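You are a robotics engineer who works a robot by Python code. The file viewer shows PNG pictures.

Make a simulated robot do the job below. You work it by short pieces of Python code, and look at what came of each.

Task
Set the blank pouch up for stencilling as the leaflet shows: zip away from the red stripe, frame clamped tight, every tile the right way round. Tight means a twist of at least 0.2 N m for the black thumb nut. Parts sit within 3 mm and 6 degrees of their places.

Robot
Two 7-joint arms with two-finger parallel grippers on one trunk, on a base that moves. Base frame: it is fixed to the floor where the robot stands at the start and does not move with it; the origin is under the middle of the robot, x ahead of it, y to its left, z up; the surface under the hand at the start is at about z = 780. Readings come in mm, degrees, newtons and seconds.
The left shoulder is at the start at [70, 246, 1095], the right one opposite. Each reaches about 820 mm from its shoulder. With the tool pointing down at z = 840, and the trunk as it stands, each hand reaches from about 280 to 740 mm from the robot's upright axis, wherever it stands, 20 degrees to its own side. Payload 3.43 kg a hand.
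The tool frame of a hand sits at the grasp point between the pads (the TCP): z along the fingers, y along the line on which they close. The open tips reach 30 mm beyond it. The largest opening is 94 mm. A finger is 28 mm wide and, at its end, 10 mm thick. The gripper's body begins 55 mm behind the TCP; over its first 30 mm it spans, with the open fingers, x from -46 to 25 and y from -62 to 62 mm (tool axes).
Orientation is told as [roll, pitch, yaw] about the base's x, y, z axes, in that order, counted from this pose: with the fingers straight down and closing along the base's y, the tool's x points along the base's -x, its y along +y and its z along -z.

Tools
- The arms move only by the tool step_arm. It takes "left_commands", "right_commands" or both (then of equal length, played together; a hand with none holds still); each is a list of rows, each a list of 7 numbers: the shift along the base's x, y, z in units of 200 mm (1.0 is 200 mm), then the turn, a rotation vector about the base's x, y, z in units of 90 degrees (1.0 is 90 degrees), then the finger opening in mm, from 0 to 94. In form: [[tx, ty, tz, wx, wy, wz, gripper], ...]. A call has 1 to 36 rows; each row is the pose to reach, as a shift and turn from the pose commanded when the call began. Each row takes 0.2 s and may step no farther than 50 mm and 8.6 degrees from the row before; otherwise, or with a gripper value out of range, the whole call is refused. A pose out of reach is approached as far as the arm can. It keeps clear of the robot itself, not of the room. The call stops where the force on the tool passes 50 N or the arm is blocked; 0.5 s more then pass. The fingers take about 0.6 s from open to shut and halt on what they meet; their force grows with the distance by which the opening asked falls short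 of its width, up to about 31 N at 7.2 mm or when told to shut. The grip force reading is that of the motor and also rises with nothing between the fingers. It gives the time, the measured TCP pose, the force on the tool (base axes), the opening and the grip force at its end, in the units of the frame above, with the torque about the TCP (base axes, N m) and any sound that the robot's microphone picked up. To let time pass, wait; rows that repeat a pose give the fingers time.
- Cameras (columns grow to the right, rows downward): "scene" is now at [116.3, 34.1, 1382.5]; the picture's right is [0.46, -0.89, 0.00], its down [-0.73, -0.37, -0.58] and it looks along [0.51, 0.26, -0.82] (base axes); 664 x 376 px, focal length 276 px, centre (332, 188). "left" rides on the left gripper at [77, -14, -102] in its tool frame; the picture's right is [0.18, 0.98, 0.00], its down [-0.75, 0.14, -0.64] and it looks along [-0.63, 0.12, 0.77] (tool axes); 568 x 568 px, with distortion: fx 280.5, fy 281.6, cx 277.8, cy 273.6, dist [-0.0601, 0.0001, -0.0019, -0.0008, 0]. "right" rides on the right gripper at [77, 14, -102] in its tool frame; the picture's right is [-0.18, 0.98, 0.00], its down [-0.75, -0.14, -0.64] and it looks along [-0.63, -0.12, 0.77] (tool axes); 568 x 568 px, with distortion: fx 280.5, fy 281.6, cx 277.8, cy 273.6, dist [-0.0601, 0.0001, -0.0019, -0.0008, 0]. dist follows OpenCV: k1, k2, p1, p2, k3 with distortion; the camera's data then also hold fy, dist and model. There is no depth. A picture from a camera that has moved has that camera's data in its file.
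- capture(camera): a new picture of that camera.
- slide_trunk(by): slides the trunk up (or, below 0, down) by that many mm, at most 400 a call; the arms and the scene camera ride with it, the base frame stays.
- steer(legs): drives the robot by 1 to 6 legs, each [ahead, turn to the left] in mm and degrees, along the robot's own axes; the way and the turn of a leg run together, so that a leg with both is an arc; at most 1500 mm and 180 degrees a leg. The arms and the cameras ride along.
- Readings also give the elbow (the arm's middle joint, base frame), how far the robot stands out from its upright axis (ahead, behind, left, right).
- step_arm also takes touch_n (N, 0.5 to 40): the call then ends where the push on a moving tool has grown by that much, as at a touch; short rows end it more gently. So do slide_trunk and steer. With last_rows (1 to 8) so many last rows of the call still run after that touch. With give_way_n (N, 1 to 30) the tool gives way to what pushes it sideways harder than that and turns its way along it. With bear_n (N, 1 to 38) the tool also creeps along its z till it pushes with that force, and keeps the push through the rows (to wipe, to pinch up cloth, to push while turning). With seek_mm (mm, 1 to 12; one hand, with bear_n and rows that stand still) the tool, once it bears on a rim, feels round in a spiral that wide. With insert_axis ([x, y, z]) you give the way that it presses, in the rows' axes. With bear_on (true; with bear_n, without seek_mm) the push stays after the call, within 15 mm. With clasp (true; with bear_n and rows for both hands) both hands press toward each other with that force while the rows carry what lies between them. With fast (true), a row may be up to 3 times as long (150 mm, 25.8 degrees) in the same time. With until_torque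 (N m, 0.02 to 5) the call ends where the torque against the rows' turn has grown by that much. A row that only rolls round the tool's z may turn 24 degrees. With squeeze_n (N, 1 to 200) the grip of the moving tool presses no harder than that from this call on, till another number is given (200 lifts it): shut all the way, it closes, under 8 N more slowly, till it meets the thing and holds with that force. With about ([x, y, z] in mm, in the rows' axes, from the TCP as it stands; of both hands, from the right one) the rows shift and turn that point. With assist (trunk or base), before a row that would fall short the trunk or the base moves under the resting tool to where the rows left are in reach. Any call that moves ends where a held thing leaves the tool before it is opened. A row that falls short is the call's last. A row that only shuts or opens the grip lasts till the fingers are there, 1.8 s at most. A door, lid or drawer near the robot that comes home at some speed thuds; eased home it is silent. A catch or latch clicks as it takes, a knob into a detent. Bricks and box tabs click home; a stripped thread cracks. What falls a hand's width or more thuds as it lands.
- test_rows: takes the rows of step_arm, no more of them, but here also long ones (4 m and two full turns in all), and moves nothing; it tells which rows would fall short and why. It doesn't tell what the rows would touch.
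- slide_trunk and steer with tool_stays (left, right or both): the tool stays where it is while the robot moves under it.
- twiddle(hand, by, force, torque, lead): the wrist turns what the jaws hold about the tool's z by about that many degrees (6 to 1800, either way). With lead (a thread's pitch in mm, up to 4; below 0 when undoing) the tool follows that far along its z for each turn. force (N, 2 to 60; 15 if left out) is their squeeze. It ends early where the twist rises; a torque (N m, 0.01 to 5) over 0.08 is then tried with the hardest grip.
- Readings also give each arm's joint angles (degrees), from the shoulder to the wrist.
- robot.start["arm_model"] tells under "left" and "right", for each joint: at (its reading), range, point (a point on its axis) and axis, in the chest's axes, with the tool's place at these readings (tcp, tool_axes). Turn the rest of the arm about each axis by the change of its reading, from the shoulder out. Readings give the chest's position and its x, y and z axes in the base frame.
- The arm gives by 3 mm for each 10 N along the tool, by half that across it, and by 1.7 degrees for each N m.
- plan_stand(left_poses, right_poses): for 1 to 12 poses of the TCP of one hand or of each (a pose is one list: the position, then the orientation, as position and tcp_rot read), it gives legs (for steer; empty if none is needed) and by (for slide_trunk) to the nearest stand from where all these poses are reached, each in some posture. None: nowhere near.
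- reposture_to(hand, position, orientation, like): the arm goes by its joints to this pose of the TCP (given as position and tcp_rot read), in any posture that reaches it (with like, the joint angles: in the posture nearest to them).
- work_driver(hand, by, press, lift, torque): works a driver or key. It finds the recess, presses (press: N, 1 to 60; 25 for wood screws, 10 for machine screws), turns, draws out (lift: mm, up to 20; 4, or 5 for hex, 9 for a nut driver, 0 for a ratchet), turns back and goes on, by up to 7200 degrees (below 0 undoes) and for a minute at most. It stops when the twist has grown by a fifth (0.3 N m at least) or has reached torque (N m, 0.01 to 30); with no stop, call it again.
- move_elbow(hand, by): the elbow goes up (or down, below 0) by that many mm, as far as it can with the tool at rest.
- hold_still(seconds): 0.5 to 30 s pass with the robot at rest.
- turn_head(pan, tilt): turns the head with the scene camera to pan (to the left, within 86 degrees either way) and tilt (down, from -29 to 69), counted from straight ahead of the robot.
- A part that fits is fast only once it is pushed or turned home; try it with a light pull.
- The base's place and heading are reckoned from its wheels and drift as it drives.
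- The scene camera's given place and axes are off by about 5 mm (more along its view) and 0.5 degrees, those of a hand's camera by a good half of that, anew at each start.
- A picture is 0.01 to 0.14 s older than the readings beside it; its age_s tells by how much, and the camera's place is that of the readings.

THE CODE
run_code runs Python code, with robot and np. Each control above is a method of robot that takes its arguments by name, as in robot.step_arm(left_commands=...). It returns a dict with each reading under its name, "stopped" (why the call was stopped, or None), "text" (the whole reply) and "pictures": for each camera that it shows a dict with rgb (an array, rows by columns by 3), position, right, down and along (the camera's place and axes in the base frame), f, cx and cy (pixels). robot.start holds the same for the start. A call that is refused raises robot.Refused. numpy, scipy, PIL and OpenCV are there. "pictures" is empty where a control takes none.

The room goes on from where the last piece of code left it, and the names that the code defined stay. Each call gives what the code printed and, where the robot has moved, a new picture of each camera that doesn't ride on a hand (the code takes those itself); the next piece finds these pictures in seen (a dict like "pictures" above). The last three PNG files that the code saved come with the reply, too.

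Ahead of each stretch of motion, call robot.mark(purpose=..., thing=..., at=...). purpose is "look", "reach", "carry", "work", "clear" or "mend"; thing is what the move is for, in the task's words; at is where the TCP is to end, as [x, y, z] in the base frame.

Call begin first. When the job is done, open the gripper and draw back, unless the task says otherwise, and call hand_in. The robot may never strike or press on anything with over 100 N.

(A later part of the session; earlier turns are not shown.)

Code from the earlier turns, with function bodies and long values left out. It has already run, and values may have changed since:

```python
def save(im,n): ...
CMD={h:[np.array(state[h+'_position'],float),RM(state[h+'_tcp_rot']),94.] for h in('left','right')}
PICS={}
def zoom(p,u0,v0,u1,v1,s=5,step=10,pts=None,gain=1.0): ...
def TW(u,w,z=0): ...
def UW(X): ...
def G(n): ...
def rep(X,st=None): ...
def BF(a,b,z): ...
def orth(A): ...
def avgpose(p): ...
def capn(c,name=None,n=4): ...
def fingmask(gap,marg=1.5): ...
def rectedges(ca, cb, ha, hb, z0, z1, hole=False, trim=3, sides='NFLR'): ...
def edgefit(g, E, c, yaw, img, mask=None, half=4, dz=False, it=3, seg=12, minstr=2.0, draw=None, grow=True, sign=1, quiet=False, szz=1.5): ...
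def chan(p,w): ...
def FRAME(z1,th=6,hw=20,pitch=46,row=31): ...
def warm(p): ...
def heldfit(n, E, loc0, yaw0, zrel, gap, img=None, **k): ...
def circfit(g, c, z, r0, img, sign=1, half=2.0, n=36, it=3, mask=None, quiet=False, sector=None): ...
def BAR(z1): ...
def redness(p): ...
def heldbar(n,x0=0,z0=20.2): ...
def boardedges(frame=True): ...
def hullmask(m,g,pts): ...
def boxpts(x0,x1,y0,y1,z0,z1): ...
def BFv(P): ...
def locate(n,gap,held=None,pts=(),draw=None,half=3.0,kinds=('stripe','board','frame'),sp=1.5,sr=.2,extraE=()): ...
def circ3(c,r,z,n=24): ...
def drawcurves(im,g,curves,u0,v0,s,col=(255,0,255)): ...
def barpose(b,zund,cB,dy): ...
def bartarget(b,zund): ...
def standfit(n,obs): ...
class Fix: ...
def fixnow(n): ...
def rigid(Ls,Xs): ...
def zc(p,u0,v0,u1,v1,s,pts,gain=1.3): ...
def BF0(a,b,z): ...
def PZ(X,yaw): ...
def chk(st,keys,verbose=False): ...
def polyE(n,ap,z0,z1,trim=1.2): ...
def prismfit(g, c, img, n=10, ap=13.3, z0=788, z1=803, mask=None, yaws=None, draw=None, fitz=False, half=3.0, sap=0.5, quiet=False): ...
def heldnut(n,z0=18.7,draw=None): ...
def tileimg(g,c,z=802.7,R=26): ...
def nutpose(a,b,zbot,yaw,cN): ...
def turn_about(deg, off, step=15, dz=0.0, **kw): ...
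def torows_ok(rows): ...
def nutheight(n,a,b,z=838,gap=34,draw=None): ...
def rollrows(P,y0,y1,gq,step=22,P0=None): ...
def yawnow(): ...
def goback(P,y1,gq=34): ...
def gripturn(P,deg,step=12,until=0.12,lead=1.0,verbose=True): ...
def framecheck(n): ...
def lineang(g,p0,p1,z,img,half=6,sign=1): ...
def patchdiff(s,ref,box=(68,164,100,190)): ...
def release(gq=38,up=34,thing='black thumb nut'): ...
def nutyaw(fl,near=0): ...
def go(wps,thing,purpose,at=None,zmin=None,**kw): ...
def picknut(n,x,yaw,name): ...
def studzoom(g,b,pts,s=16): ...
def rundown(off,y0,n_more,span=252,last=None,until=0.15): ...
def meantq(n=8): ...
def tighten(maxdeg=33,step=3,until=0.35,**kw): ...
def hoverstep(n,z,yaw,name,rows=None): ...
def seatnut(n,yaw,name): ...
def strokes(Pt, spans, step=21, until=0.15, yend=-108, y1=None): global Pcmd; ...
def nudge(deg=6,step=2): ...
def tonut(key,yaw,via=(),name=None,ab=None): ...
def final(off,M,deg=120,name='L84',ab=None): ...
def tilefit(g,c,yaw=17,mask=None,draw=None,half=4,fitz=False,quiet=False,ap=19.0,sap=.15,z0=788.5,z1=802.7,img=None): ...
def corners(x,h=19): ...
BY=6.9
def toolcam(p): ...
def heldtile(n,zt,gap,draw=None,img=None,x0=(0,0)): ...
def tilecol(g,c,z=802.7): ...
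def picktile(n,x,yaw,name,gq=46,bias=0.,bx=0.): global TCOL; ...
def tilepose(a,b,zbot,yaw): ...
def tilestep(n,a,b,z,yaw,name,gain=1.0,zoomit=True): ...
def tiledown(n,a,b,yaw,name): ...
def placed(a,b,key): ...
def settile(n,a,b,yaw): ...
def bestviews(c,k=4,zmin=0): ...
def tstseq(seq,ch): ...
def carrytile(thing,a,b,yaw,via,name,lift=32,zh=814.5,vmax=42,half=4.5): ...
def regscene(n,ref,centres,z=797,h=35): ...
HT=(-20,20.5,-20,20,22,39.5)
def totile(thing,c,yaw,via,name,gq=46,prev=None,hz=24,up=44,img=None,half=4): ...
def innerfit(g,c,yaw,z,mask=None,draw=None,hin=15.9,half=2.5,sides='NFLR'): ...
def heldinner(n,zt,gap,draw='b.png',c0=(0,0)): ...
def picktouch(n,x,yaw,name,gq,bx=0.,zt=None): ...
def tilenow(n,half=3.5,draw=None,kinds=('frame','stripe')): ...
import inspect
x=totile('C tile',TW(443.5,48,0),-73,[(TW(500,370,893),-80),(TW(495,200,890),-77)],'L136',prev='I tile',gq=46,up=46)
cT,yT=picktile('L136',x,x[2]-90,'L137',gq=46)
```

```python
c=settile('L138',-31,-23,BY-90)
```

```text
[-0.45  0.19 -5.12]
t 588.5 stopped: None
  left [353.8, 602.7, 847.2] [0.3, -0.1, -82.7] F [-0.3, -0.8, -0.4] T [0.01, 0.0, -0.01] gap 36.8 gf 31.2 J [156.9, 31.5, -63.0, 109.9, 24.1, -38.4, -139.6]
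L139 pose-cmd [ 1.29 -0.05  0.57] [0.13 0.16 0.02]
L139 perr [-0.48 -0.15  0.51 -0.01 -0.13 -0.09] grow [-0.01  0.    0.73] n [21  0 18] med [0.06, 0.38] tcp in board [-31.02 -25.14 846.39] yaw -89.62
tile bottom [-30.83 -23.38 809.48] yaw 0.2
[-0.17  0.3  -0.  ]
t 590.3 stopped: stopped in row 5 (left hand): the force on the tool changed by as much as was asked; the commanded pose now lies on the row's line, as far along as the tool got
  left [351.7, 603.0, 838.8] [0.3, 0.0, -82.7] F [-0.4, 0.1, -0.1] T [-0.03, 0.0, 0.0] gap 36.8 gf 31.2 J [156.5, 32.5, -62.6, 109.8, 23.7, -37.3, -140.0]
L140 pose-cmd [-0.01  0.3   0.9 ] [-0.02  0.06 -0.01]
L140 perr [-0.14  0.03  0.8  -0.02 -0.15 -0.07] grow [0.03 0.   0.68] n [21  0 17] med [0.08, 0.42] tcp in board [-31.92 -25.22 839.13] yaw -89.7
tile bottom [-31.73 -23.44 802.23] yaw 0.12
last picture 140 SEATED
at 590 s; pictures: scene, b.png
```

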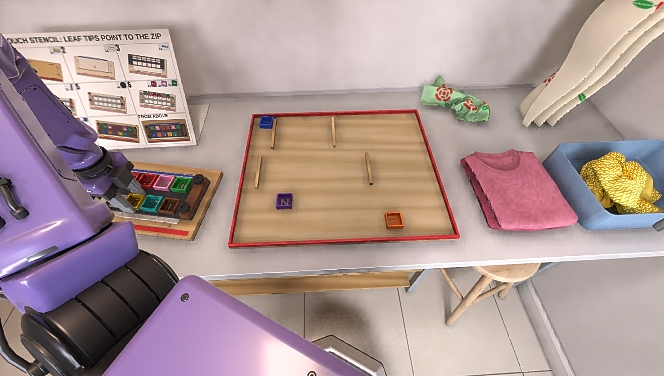

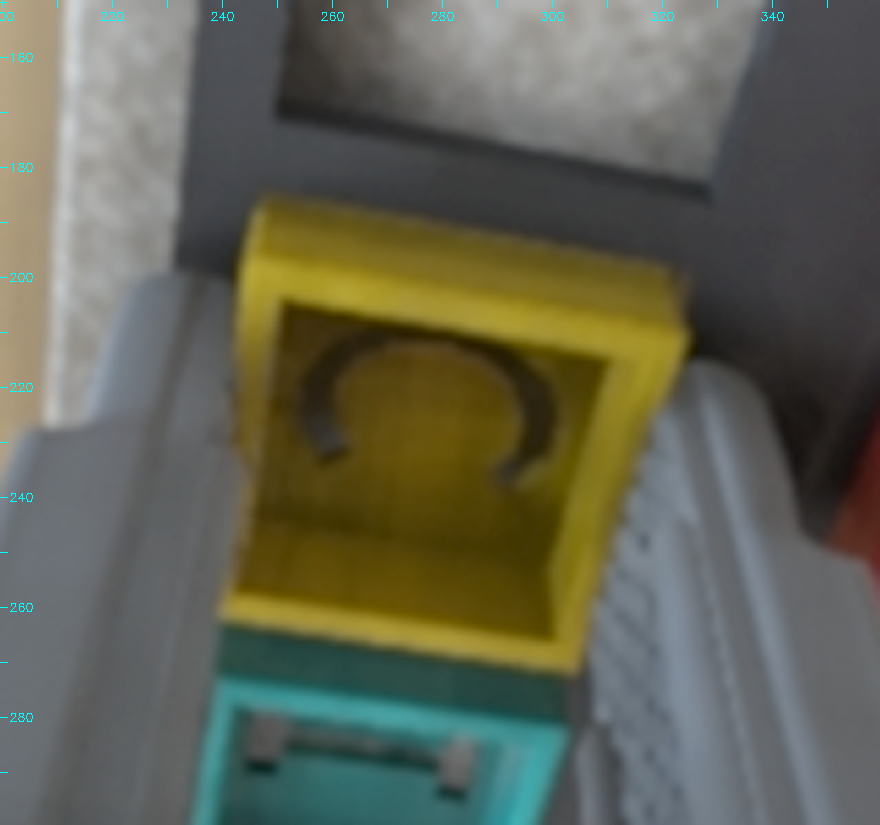

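```python
placed(-31,-23,'C')
x=totile('N tile',TW(509.6,114.3,0),-73,[(TW(510,380,893),-80),(TW(510,240,890),-77)],'L141',prev='C tile',gq=46,up=46)
print(x)
```

```text
t 594.0 stopped: None
  left [457.3, 258.6, 849.4] [-0.4, 0.3, -73.1] F [0.1, 0.8, -0.3] T [-0.01, -0.01, 0.01] gap 45.9 gf 0.1 J [147.8, -11.5, -15.4, 126.3, 46.0, -34.8, -92.8]
L141 pose-cmd [ 2.69 -0.76 -0.05] [ 0.15  0.5  -0.09]
prism [454.14 258.49  17.03  19.04   0.    -0.45] n 174 med px 0.1
tile at [509.87 114.41   0.  ]
[454.14 258.49  17.03  19.04   0.    -0.45]
at 594 s; pictures: scene, b.png, a.png
```

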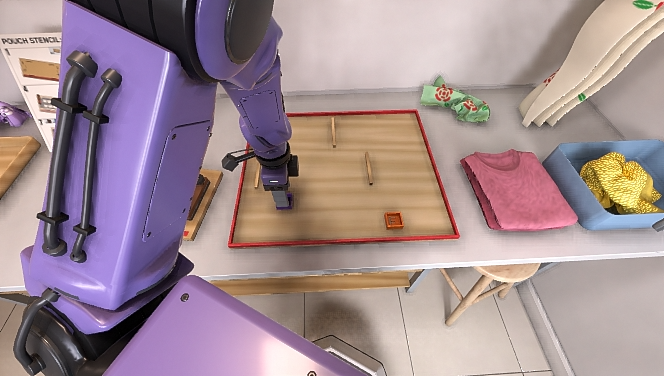

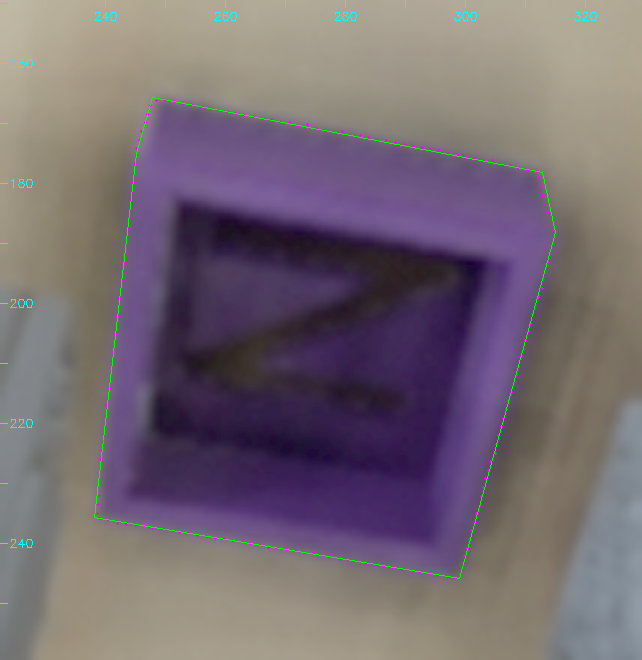

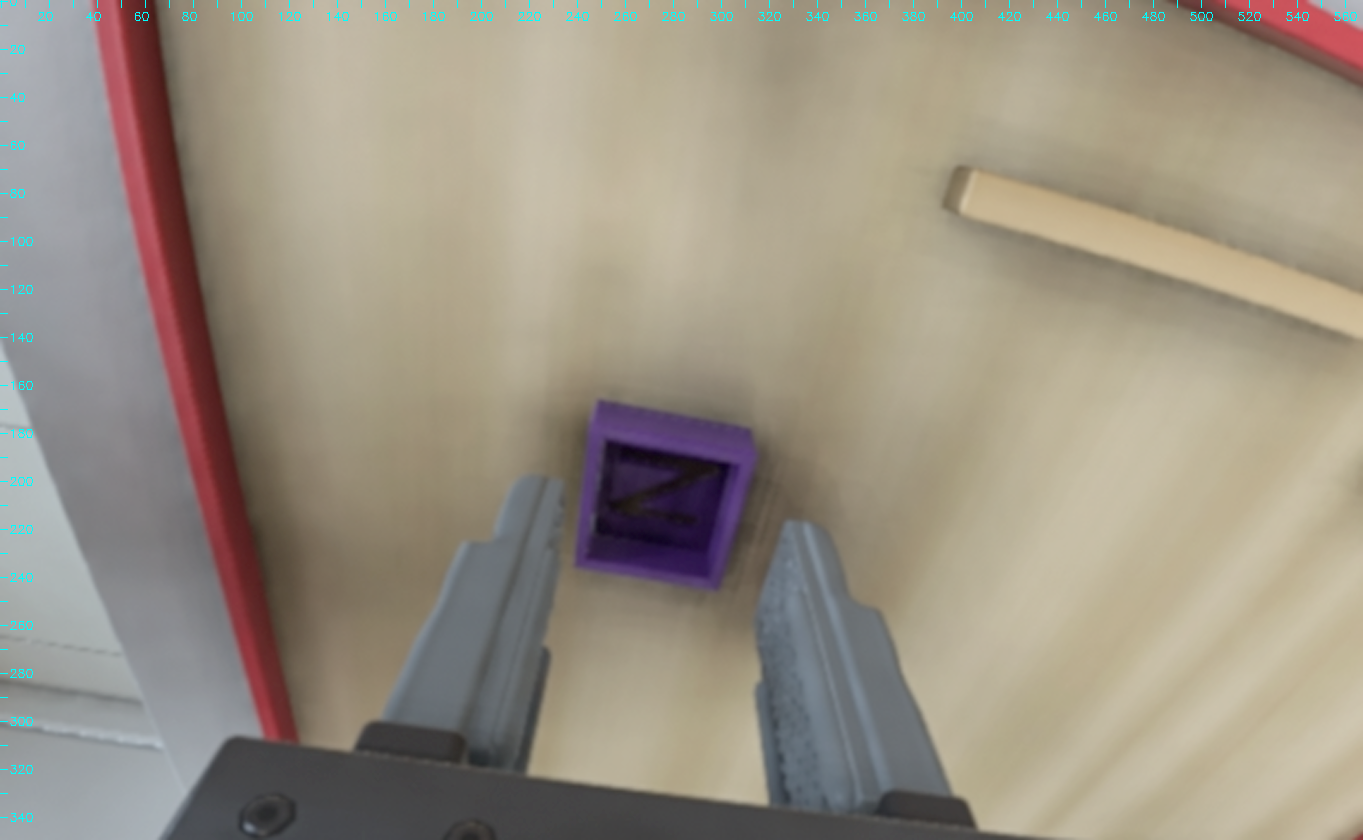

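```python
cT,yT=picktile('L141',x,x[2]-90,'L142',gq=46);print(cT,yT);cT[1]=0.15
```

```text
[ -2.46   0.95 -23.95]
t 595.5 stopped: None
  left [454.0, 260.1, 827.8] [0.1, -0.4, -73.2] F [1.0, -0.2, -0.3] T [0.0, 0.0, -0.03] gap 45.9 gf 0.1 J [144.6, -9.1, -14.8, 126.6, 47.7, -29.4, -98.0]
t 596.4 stopped: None
  left [453.8, 260.6, 827.6] [0.1, -0.4, -73.2] F [0.3, -0.4, 0.8] T [0.01, 0.03, -0.03] gap 37.1 gf 31.2 J [144.6, -9.0, -14.8, 126.6, 47.6, -29.3, -98.1]
L142 pose-cmd [1.51 0.63 1.37] [-0.14  0.29 -0.38]
tile in tool [-1.02 -0.12 24.42] yaw 0.04 ap 19.21
[-1.02 -0.12 24.42] 0.04270914643885106
at 596 s; pictures: scene, b.png
```

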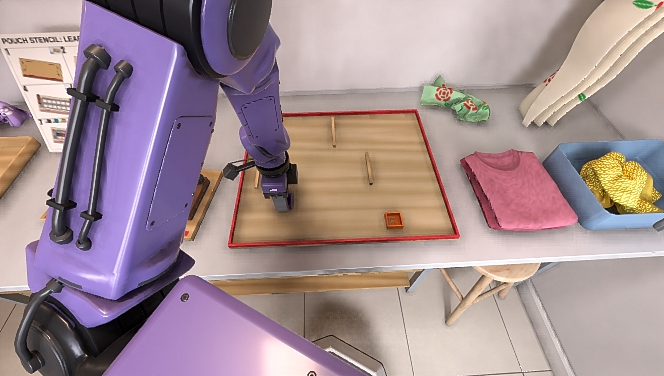

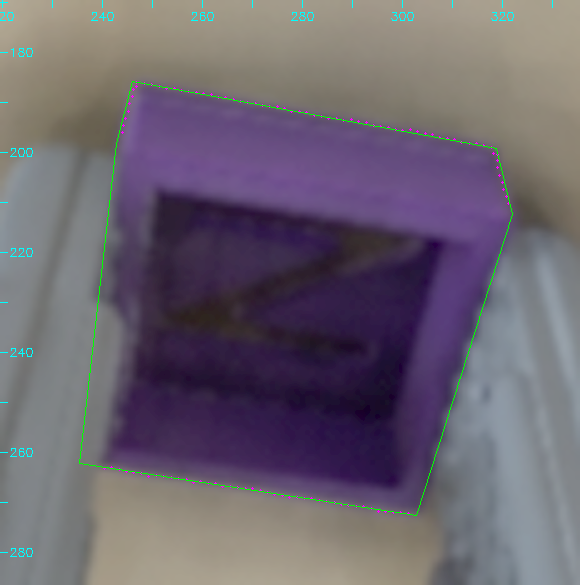

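```python
HT=(-21.5,20.5,-20,20,22,40.5)
c=carrytile('N tile',-31,23,BY-90,[(TW(510,170,886),-75),(TW(510,300,895),-79),(BF(-31,13,890),-82)],'L143')
```

```text
t 600.5 stopped: None
  left [349.6, 653.3, 853.9] [-0.6, 0.0, -83.4] F [-0.6, -0.1, 0.5] T [-0.01, 0.02, 0.01] gap 37.1 gf 30.7 J [155.0, 36.1, -66.5, 99.5, 27.2, -46.5, -141.7]
L143 pose-cmd [2.48 2.81 0.17] [-0.1   0.59 -0.18]
L143 perr [-1.02  0.44 -0.13 -0.05 -0.14 -0.08] grow [-0.02 -0.    0.73] n [21  0 19] med [0.06, 0.34] tcp in board [-29.59  25.94 854.36] yaw -90.3
tile bottom [-29.95  24.84 815.15] yaw -0.26
at 600 s; pictures: scene, a.png
```

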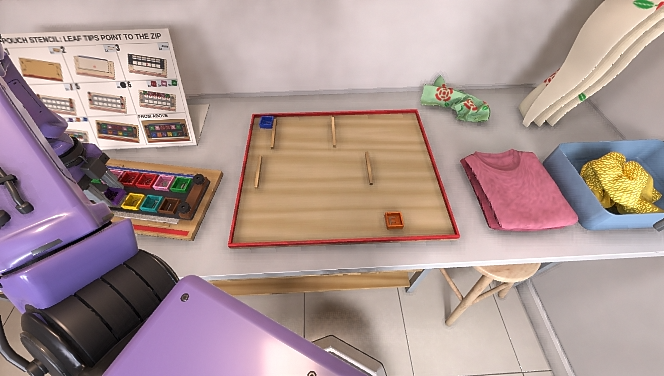

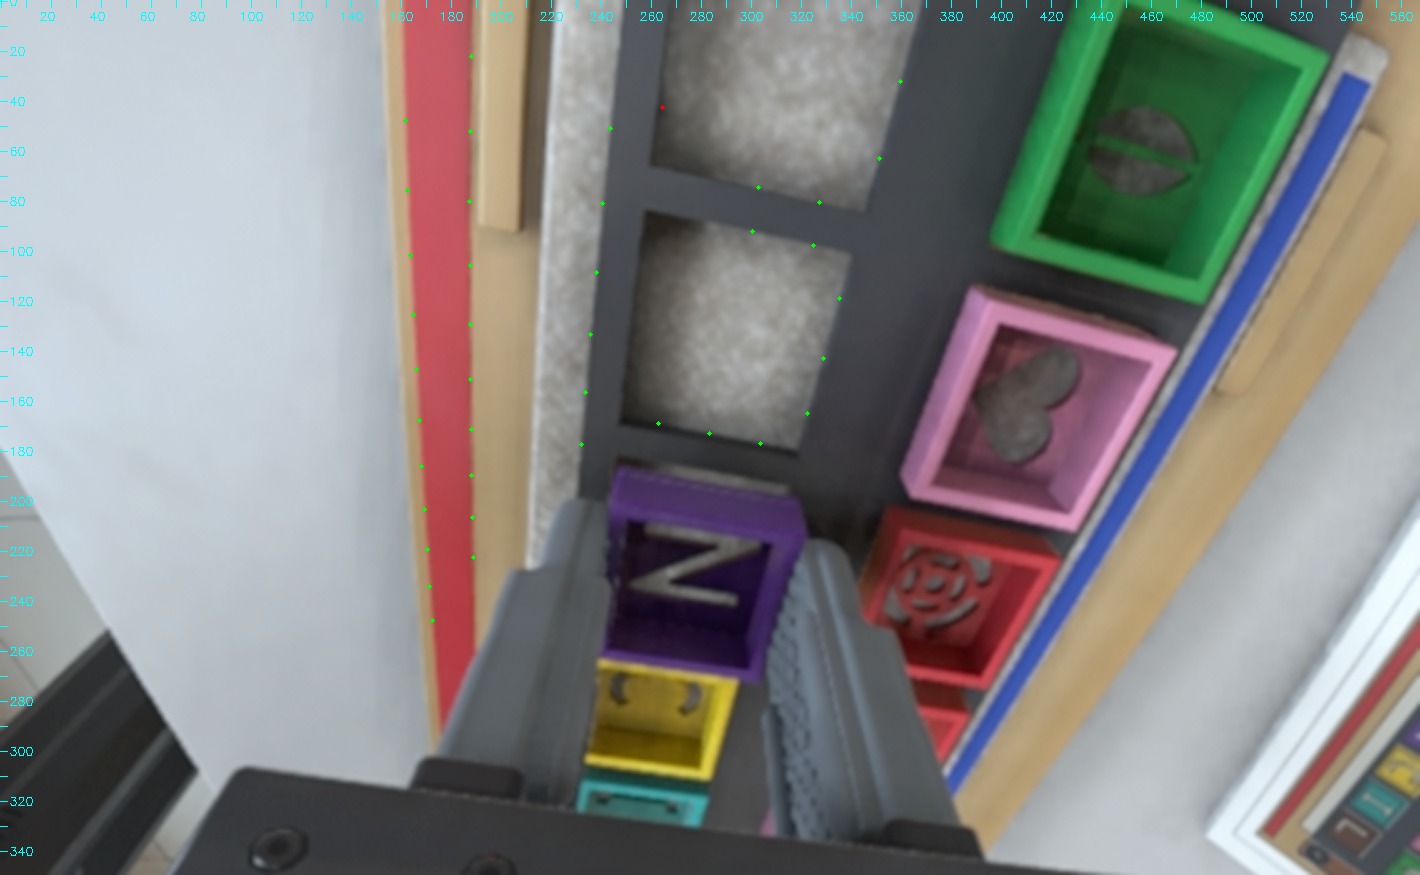

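```python
c=settile('L143',-31,23,BY-90)
```

```text
[-1.12 -1.78 -5.15]
t 601.5 stopped: None
  left [344.7, 650.6, 848.9] [0.5, 0.1, -83.3] F [-0.3, -0.3, -0.7] T [0.01, 0.0, 0.0] gap 37.1 gf 31.5 J [156.1, 36.5, -66.8, 101.1, 27.0, -43.9, -143.4]
L144 pose-cmd [-0.43  0.78  0.03] [-0.08  0.26 -0.4 ]
L144 perr [ 0.6  -0.25  0.31 -0.02 -0.08 -0.04] grow [-0.    0.    0.66] n [19  0 18] med [0.08, 0.29] tcp in board [-32.39  23.26 848.23] yaw -90.25
tile bottom [-31.98  22.25 809.02] yaw -0.21
[1.14 0.91 0.  ]
t 603.0 stopped: None
  left [347.7, 651.7, 841.7] [0.1, -0.1, -82.8] F [0.7, 0.1, 1.7] T [0.0, -0.04, 0.03] gap 37.1 gf 31.3 J [154.9, 37.5, -65.9, 100.2, 26.8, -43.6, -142.6]
L145 pose-cmd [0.84 0.94 1.25] [-0.15  0.27 -0.16]
L145 perr [-0.39  0.3   0.3  -0.04 -0.12 -0.11] grow [0.   0.   0.68] n [21  0 18] med [0.06, 0.32] tcp in board [-30.84  23.39 841.12] yaw -89.78
tile bottom [-30.74  22.3  801.91] yaw 0.27
last picture 145 SEATED
at 603 s; pictures: scene, b.png
```

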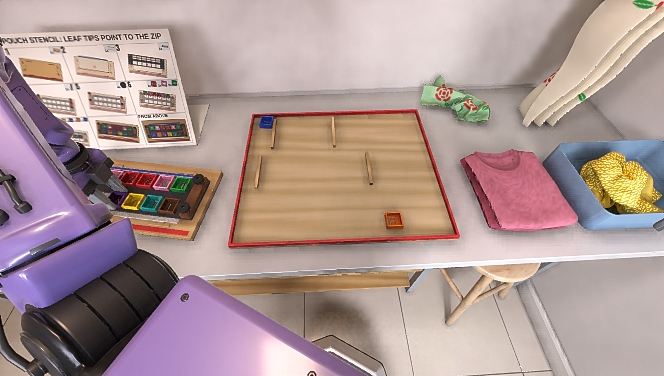

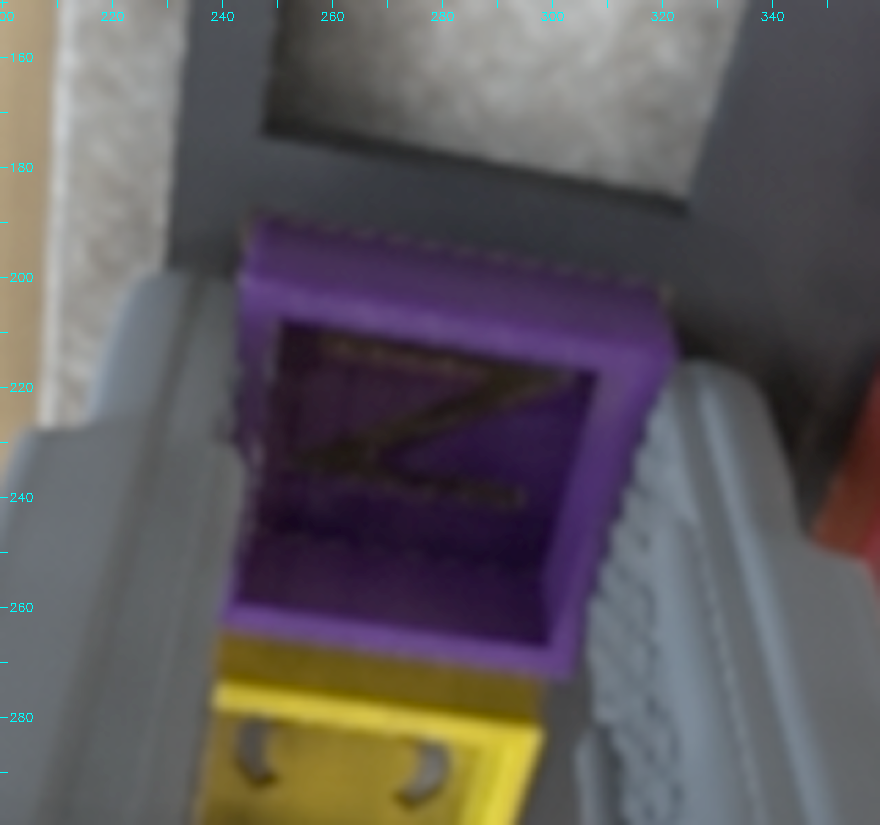

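```python
placed(-31,23,'N')
x=totile('E tile',TW(444,-150,0),-73,[(TW(515,420,895),-80),(TW(500,200,892),-77),(TW(460,-60,878),-74)],'L146',prev='N tile',gq=46,up=44)
print(x)
```

```text
t 607.9 stopped: None
  left [470.9, -12.9, 849.4] [-0.5, 0.2, -73.2] F [-0.2, -0.9, 0.0] T [0.03, 0.01, 0.07] gap 45.9 gf 0.1 J [138.8, -13.0, 23.9, 99.6, 1.8, -45.1, -15.3]
L146 pose-cmd [ 0.99 -0.34  0.23] [ 0.08  0.52 -0.26]
prism [467.33 -13.25  16.97  19.1    0.    -0.06] n 179 med px 0.12
tile at [ 443.04 -149.3     0.  ]
[467.33 -13.25  16.97  19.1    0.    -0.06]
at 608 s; pictures: scene, b.png, a.png
```

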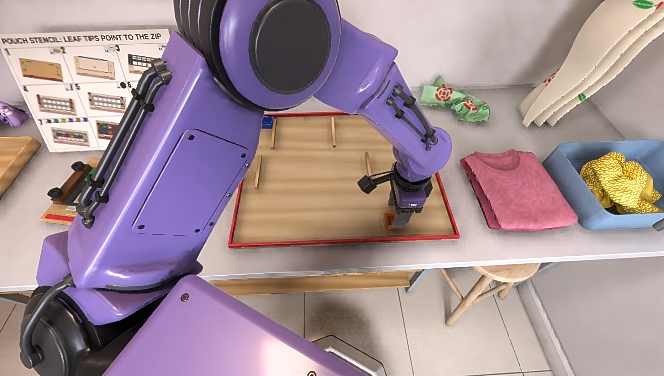

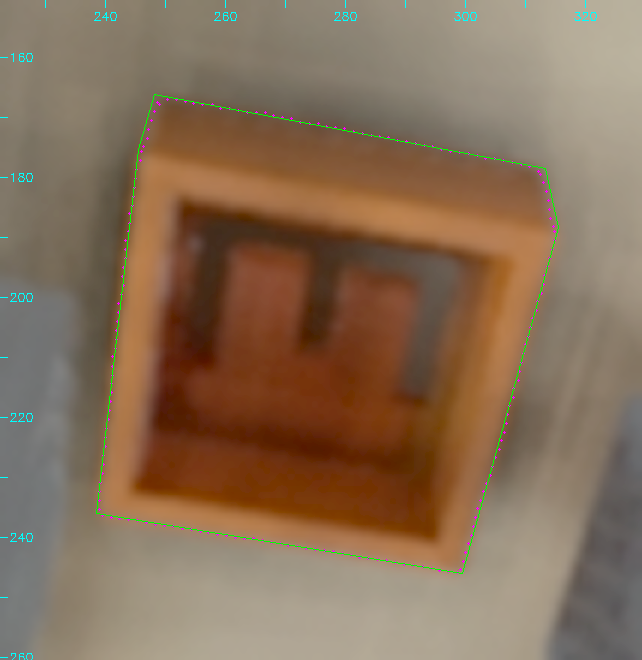

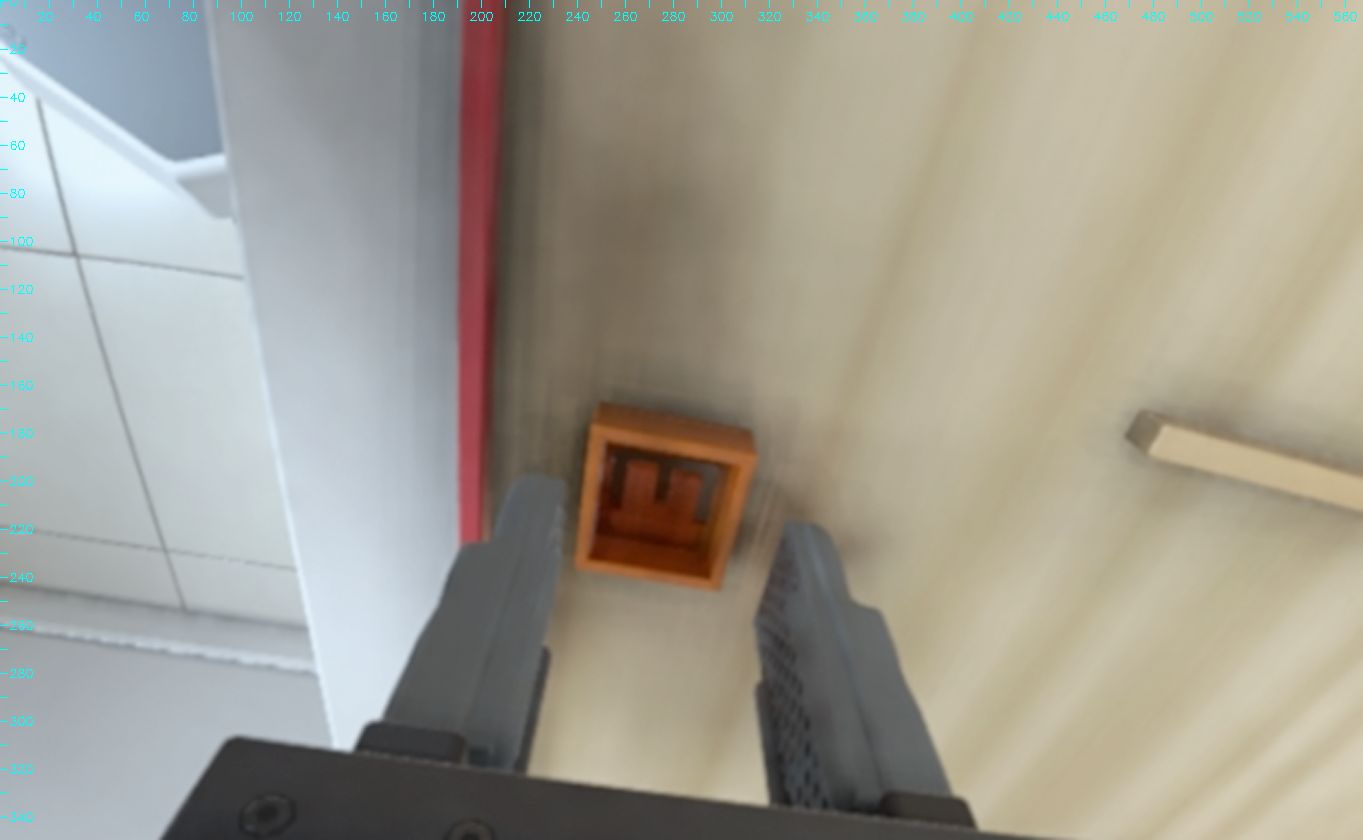

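```python
HT=(-20,20.5,-20,20,22,39.5)
cT,yT=picktile('L146',x,x[2]-90,'L147',gq=46);print(cT,yT);cT[1]=0.15
```

```text
[ -2.12   0.73 -24.23]
t 609.5 stopped: None
  left [468.4, -11.9, 826.2] [-0.1, -0.4, -72.7] F [-0.5, -0.6, 0.4] T [0.05, 0.03, 0.03] gap 45.9 gf 0.1 J [135.5, -13.0, 23.5, 99.9, -2.3, -40.7, -13.8]
t 610.3 stopped: None
  left [468.2, -12.1, 825.9] [-0.1, -0.3, -72.7] F [-0.5, 0.4, 0.1] T [0.03, 0.0, -0.03] gap 36.8 gf 31.2 J [135.5, -13.1, 23.5, 99.9, -2.3, -40.7, -13.8]
L147 pose-cmd [ 1.05 -0.06  0.85] [-0.23  0.5   0.01]
tile in tool [-0.6   0.09 23.62] yaw -0.37 ap 19.04
[-0.6   0.09 23.62] -0.3653539704916387
at 610 s; pictures: scene, b.png
```

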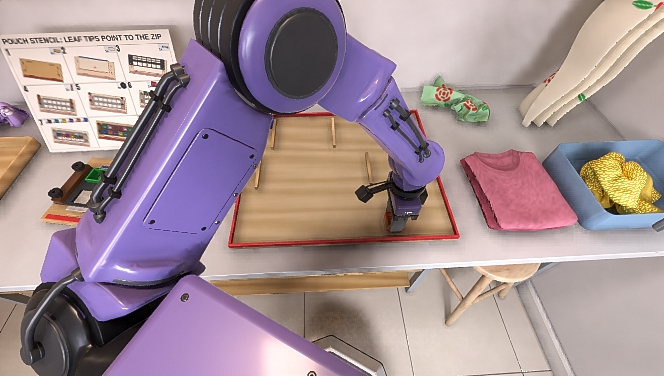

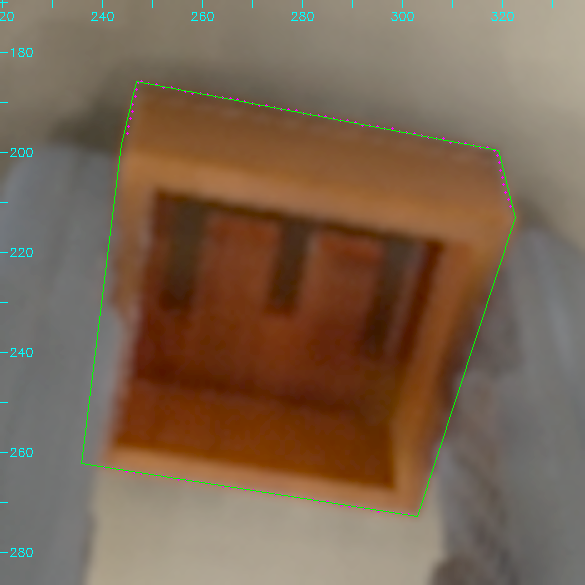

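```python
HT=(-21,20.5,-20,20,22,40)
c=carrytile('E tile',-31,69,BY-90,[(TW(460,-80,880),-74),(TW(500,200,893),-77),(TW(512,380,895),-80),(BF(-31,59,890),-82)],'L148',vmax=44)
```

```text
t 615.8 stopped: None
  left [340.8, 696.6, 855.9] [-0.2, 0.1, -83.0] F [0.3, 0.6, 0.3] T [0.02, 0.01, -0.03] gap 36.8 gf 31.0 J [155.5, 41.7, -69.2, 90.9, 27.6, -50.9, -142.2]
L148 pose-cmd [-0.25 -0.    2.55] [ 0.06  0.19 -0.28]
L148 perr [-0.8  -0.23  1.56 -0.04 -0.1  -0.06] grow [-0.    0.    0.53] n [19  0 17] med [0.03, 0.31] tcp in board [-32.27  68.56 854.19] yaw -89.98
tile bottom [-32.32  67.97 815.77] yaw -0.35
at 616 s; pictures: scene, a.png
```

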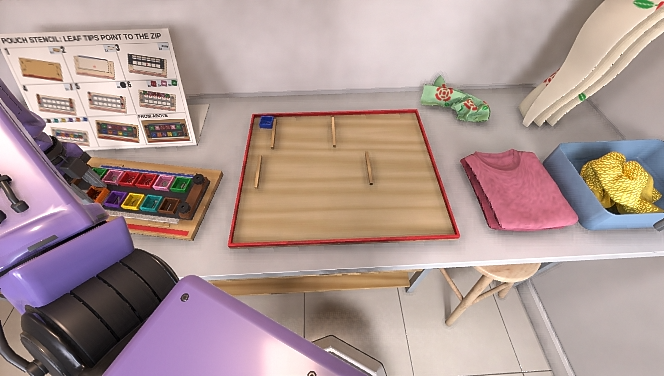

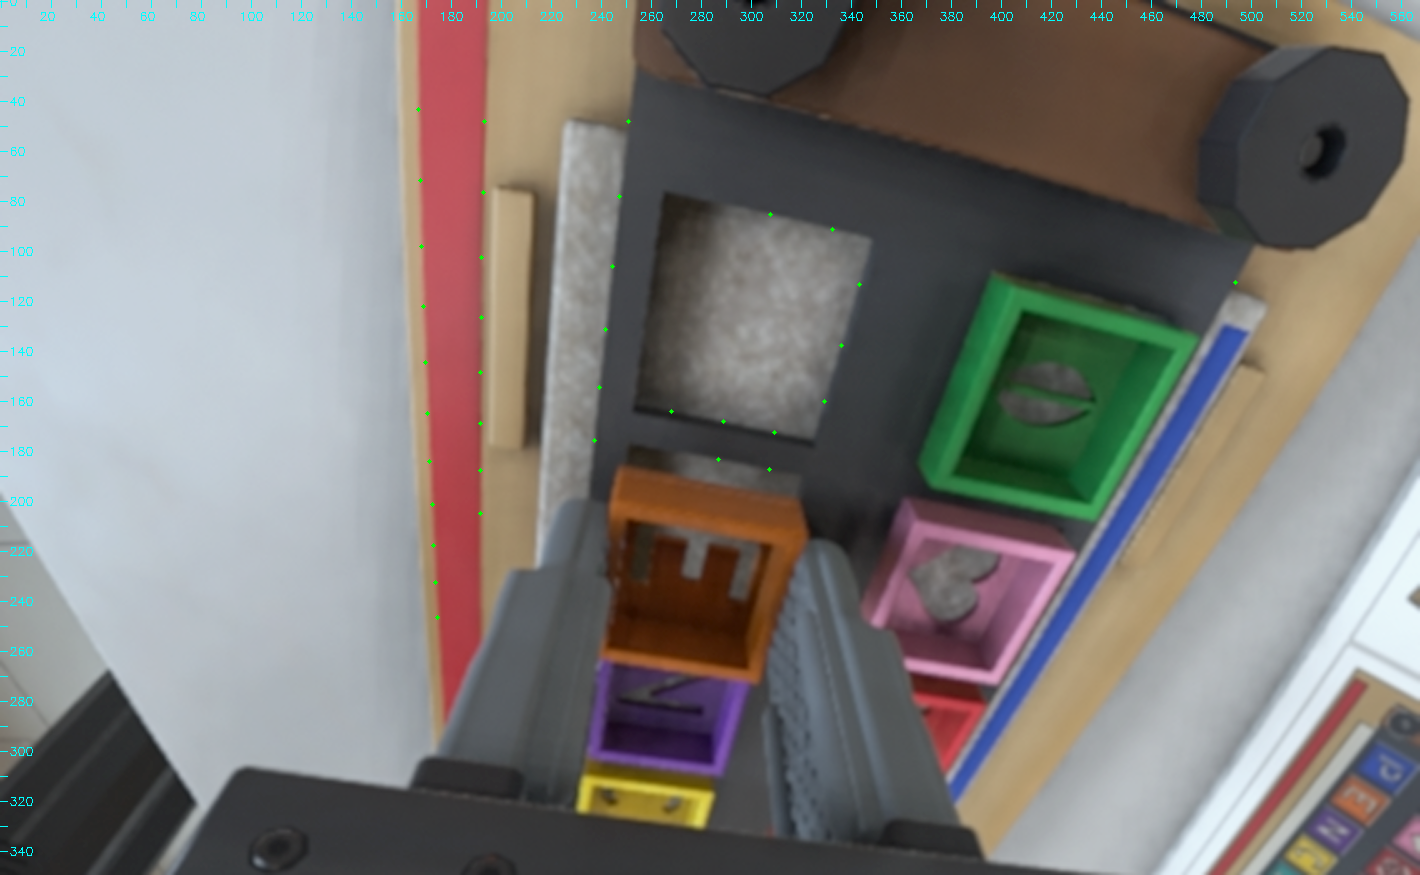

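```python
c=settile('L148',-31,69,BY-90)
```

```text
[ 0.84  0.99 -5.77]
t 616.7 stopped: None
  left [342.0, 698.7, 848.5] [-0.3, 0.0, -82.5] F [-0.1, 0.3, 0.0] T [0.0, 0.0, 0.0] gap 36.8 gf 31.5 J [154.8, 42.8, -68.6, 89.9, 27.5, -50.6, -141.6]
L149 pose-cmd [0.29 1.07 1.89] [-0.07  0.54 -0.09]
L149 perr [-0.47  0.67  1.55 -0.06 -0.07 -0.02] grow [0.01 0.   0.6 ] n [21  0 15] med [0.04, 0.24] tcp in board [-30.1   69.81 848.37] yaw -89.45
tile bottom [-30.15  69.15 809.95] yaw 0.19
[-1.02 -0.34  0.  ]
t 618.5 stopped: stopped in row 6 (left hand): the force on the tool changed by as much as was asked; the commanded pose now lies on the row's line, as far along as the tool got
  left [341.4, 698.1, 841.4] [0.2, 0.2, -82.5] F [0.1, -0.5, -0.4] T [0.0, 0.0, 0.02] gap 36.8 gf 30.7 J [155.0, 43.6, -68.3, 90.1, 27.1, -49.2, -142.4]
L150 pose-cmd [-0.   -0.28  0.39] [-0.07 -0.05 -0.03]
L150 perr [-0.59  0.05  1.28 -0.02 -0.08 -0.03] grow [0.01 0.   0.62] n [20  0 14] med [0.04, 0.27] tcp in board [-30.94  69.47 840.87] yaw -89.51
tile bottom [-30.68  68.93 802.45] yaw 0.13
last picture 150 SEATED
at 619 s; pictures: scene, b.png
```

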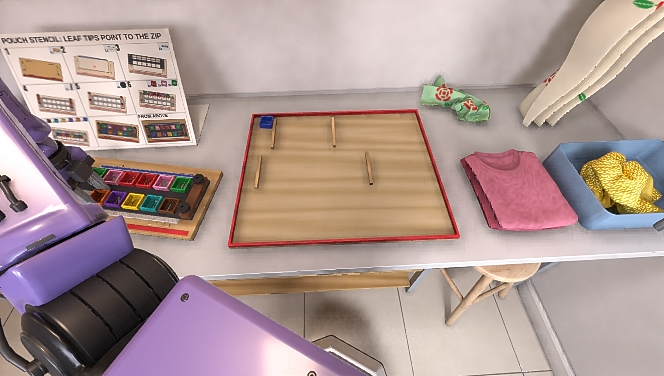

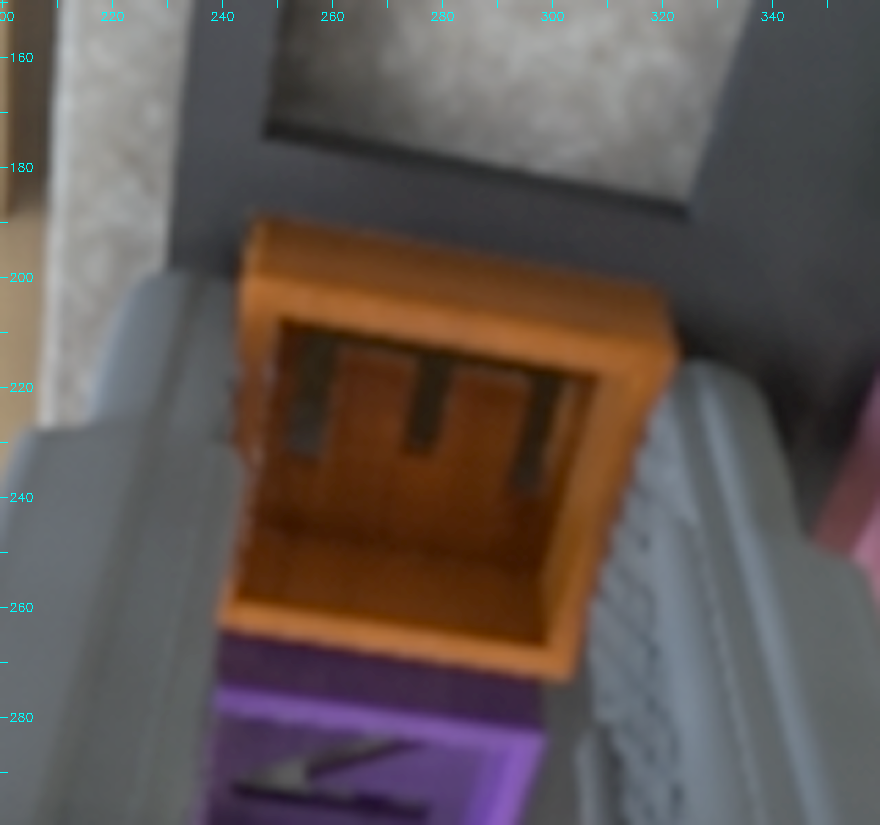

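```python
p=capn('scene','S151',5);g=G('S151')
save(zoom(p,225,85,310,160,12,gain=1.1),'a.png')
def hit(g,px,py,z):
    d=g['along']+np.array(g['right'])*(px-g['cx'])/g['f']+np.array(g['down'])*(py-g['cy'])/g['f']
    o=np.array(g['position']);return o+d*(z-o[2])/d[2]
for nm,px,py,z in [('wall base',270,96,780),('far rim',270,113,800),('P',266,121,802.7),('left rim',250,121,800)]:
    print(nm,UW(hit(g,px,py,z)))
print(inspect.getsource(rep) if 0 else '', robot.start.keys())
```

```text
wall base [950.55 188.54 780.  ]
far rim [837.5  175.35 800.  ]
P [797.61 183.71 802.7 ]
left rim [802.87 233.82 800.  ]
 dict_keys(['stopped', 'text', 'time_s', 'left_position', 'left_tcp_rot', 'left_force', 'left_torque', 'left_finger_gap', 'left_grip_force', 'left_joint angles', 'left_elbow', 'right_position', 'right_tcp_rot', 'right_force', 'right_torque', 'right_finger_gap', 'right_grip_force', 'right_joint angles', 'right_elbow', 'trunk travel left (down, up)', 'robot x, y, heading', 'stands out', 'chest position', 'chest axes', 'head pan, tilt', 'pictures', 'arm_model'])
at 619 s; pictures: a.png
```

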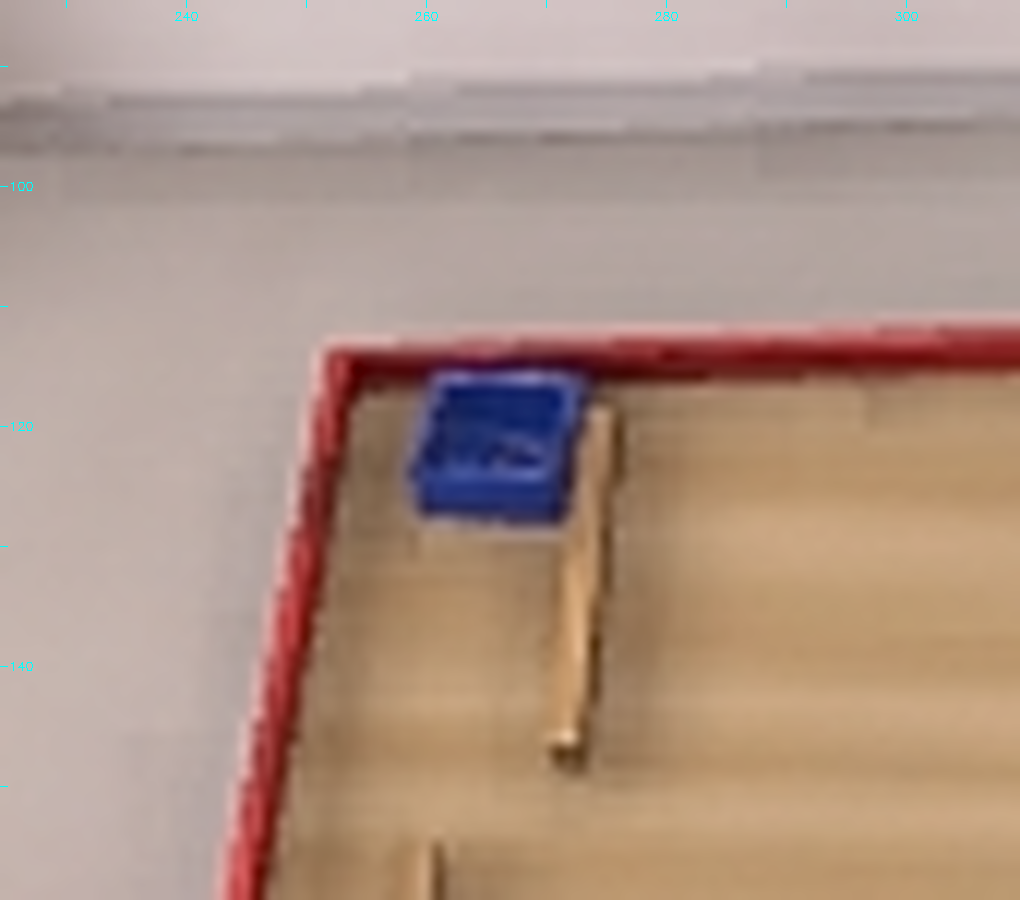

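```python
placed(-31,69,'E')
print(UW(CMD['left'][0]))
x=totile('P tile',TW(803,184.5,0),-169,[(TW(545,400,897),-84),(TW(690,215,890),-120)],'L152',prev='E tile',gq=46,up=46,hz=26)
print(x)
```

```text
[530.59 567.78 841.4 ]
t 623.4 stopped: None
  left [715.7, 412.9, 852.2] [-0.1, -0.1, -169.5] F [0.0, -0.4, -0.5] T [0.01, -0.02, -0.03] gap 45.8 gf 0.0 J [107.5, 24.7, -7.9, 38.3, 23.0, -80.0, -160.5]
L152 pose-cmd [0.7  0.93 0.59] [ 0.11  0.1  -0.46]
prism [714.44 411.94 -79.53  19.18   0.    -0.31] n 177 med px 0.21
tile at [803.66 185.06  -0.  ]
[714.44 411.94 -79.53  19.18   0.    -0.31]
at 623 s; pictures: scene, b.png, a.png
```

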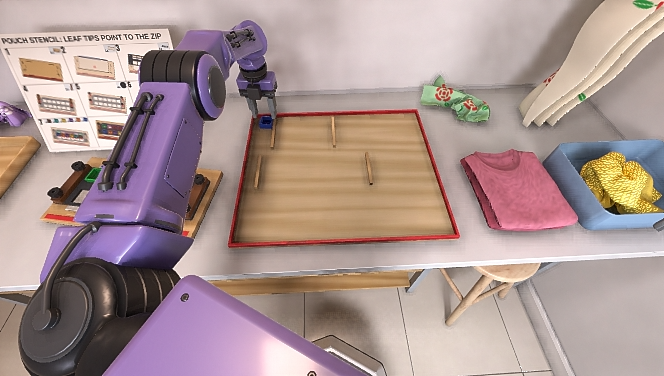

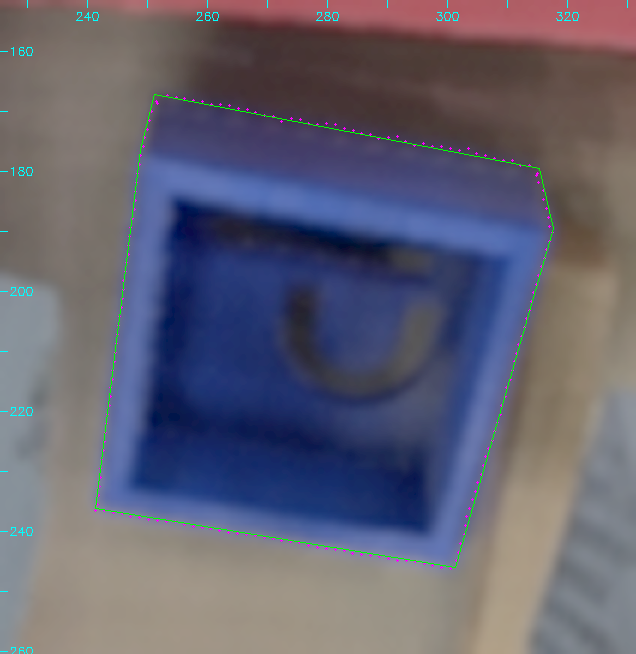

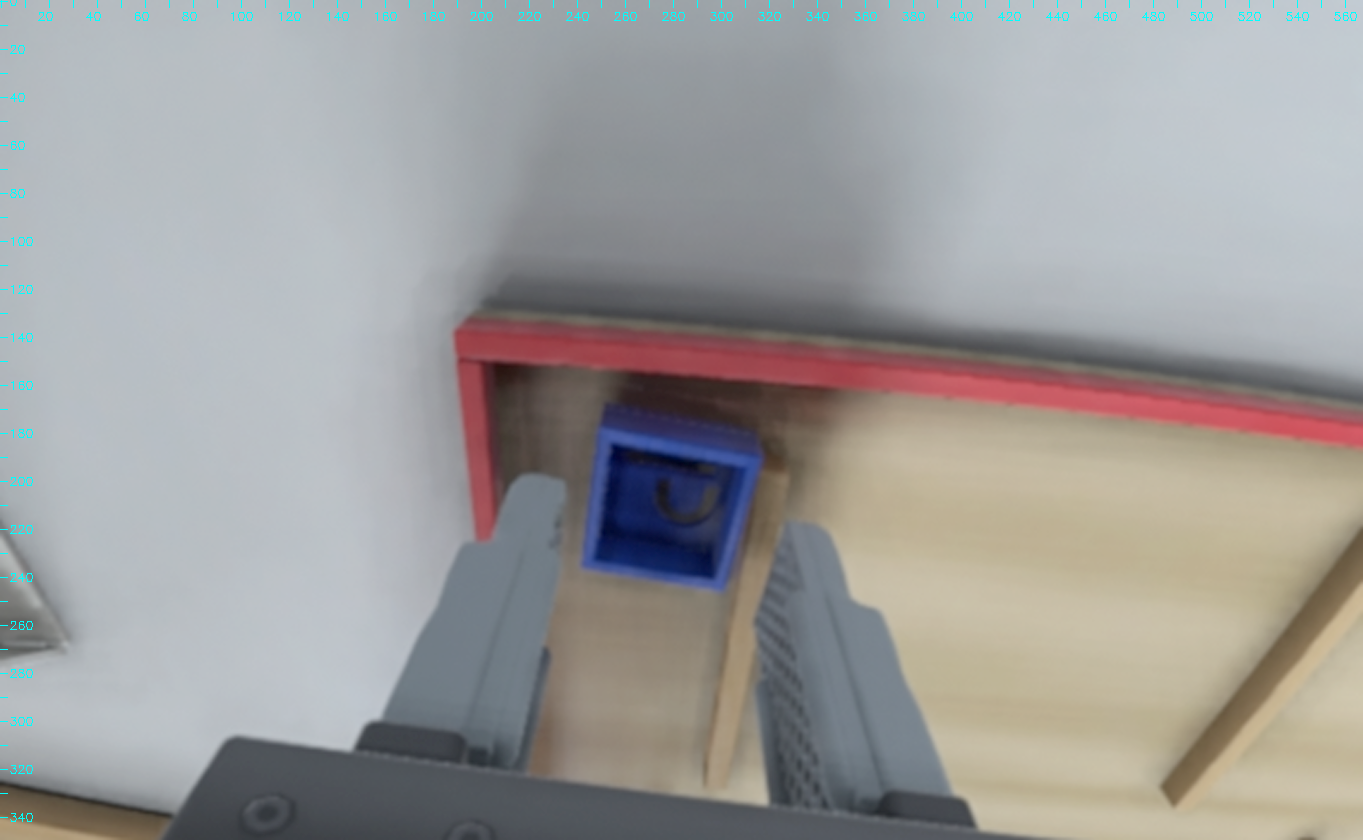

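```python
TCOL=tilecol(G('L152'),x)
r,z=picktouch('L152',x,x[2]-90,'L153',46,bx=0.,zt=828.5)
save(zoom(PICS['L153'],180,120,400,330,5,gain=1.4),'a.png')
```

```text
[ -0.23  -0.21 -23.89]
t 625.4 stopped: stopped in row 5 (left hand): the force on the tool changed by as much as was asked; the commanded pose now lies on the row's line, as far along as the tool got
  left [713.9, 410.7, 829.4] [0.0, 0.0, -169.5] F [-0.2, 0.4, 0.8] T [0.03, 0.02, 0.0] gap 45.7 gf 0.1 J [104.7, 24.8, -7.1, 37.4, 22.8, -77.9, -161.3]
L153 pose-cmd [-0.14  1.26  0.79] [0.02 0.   0.09]
z 830.1919328668491
at 625 s; pictures: scene, a.png
```

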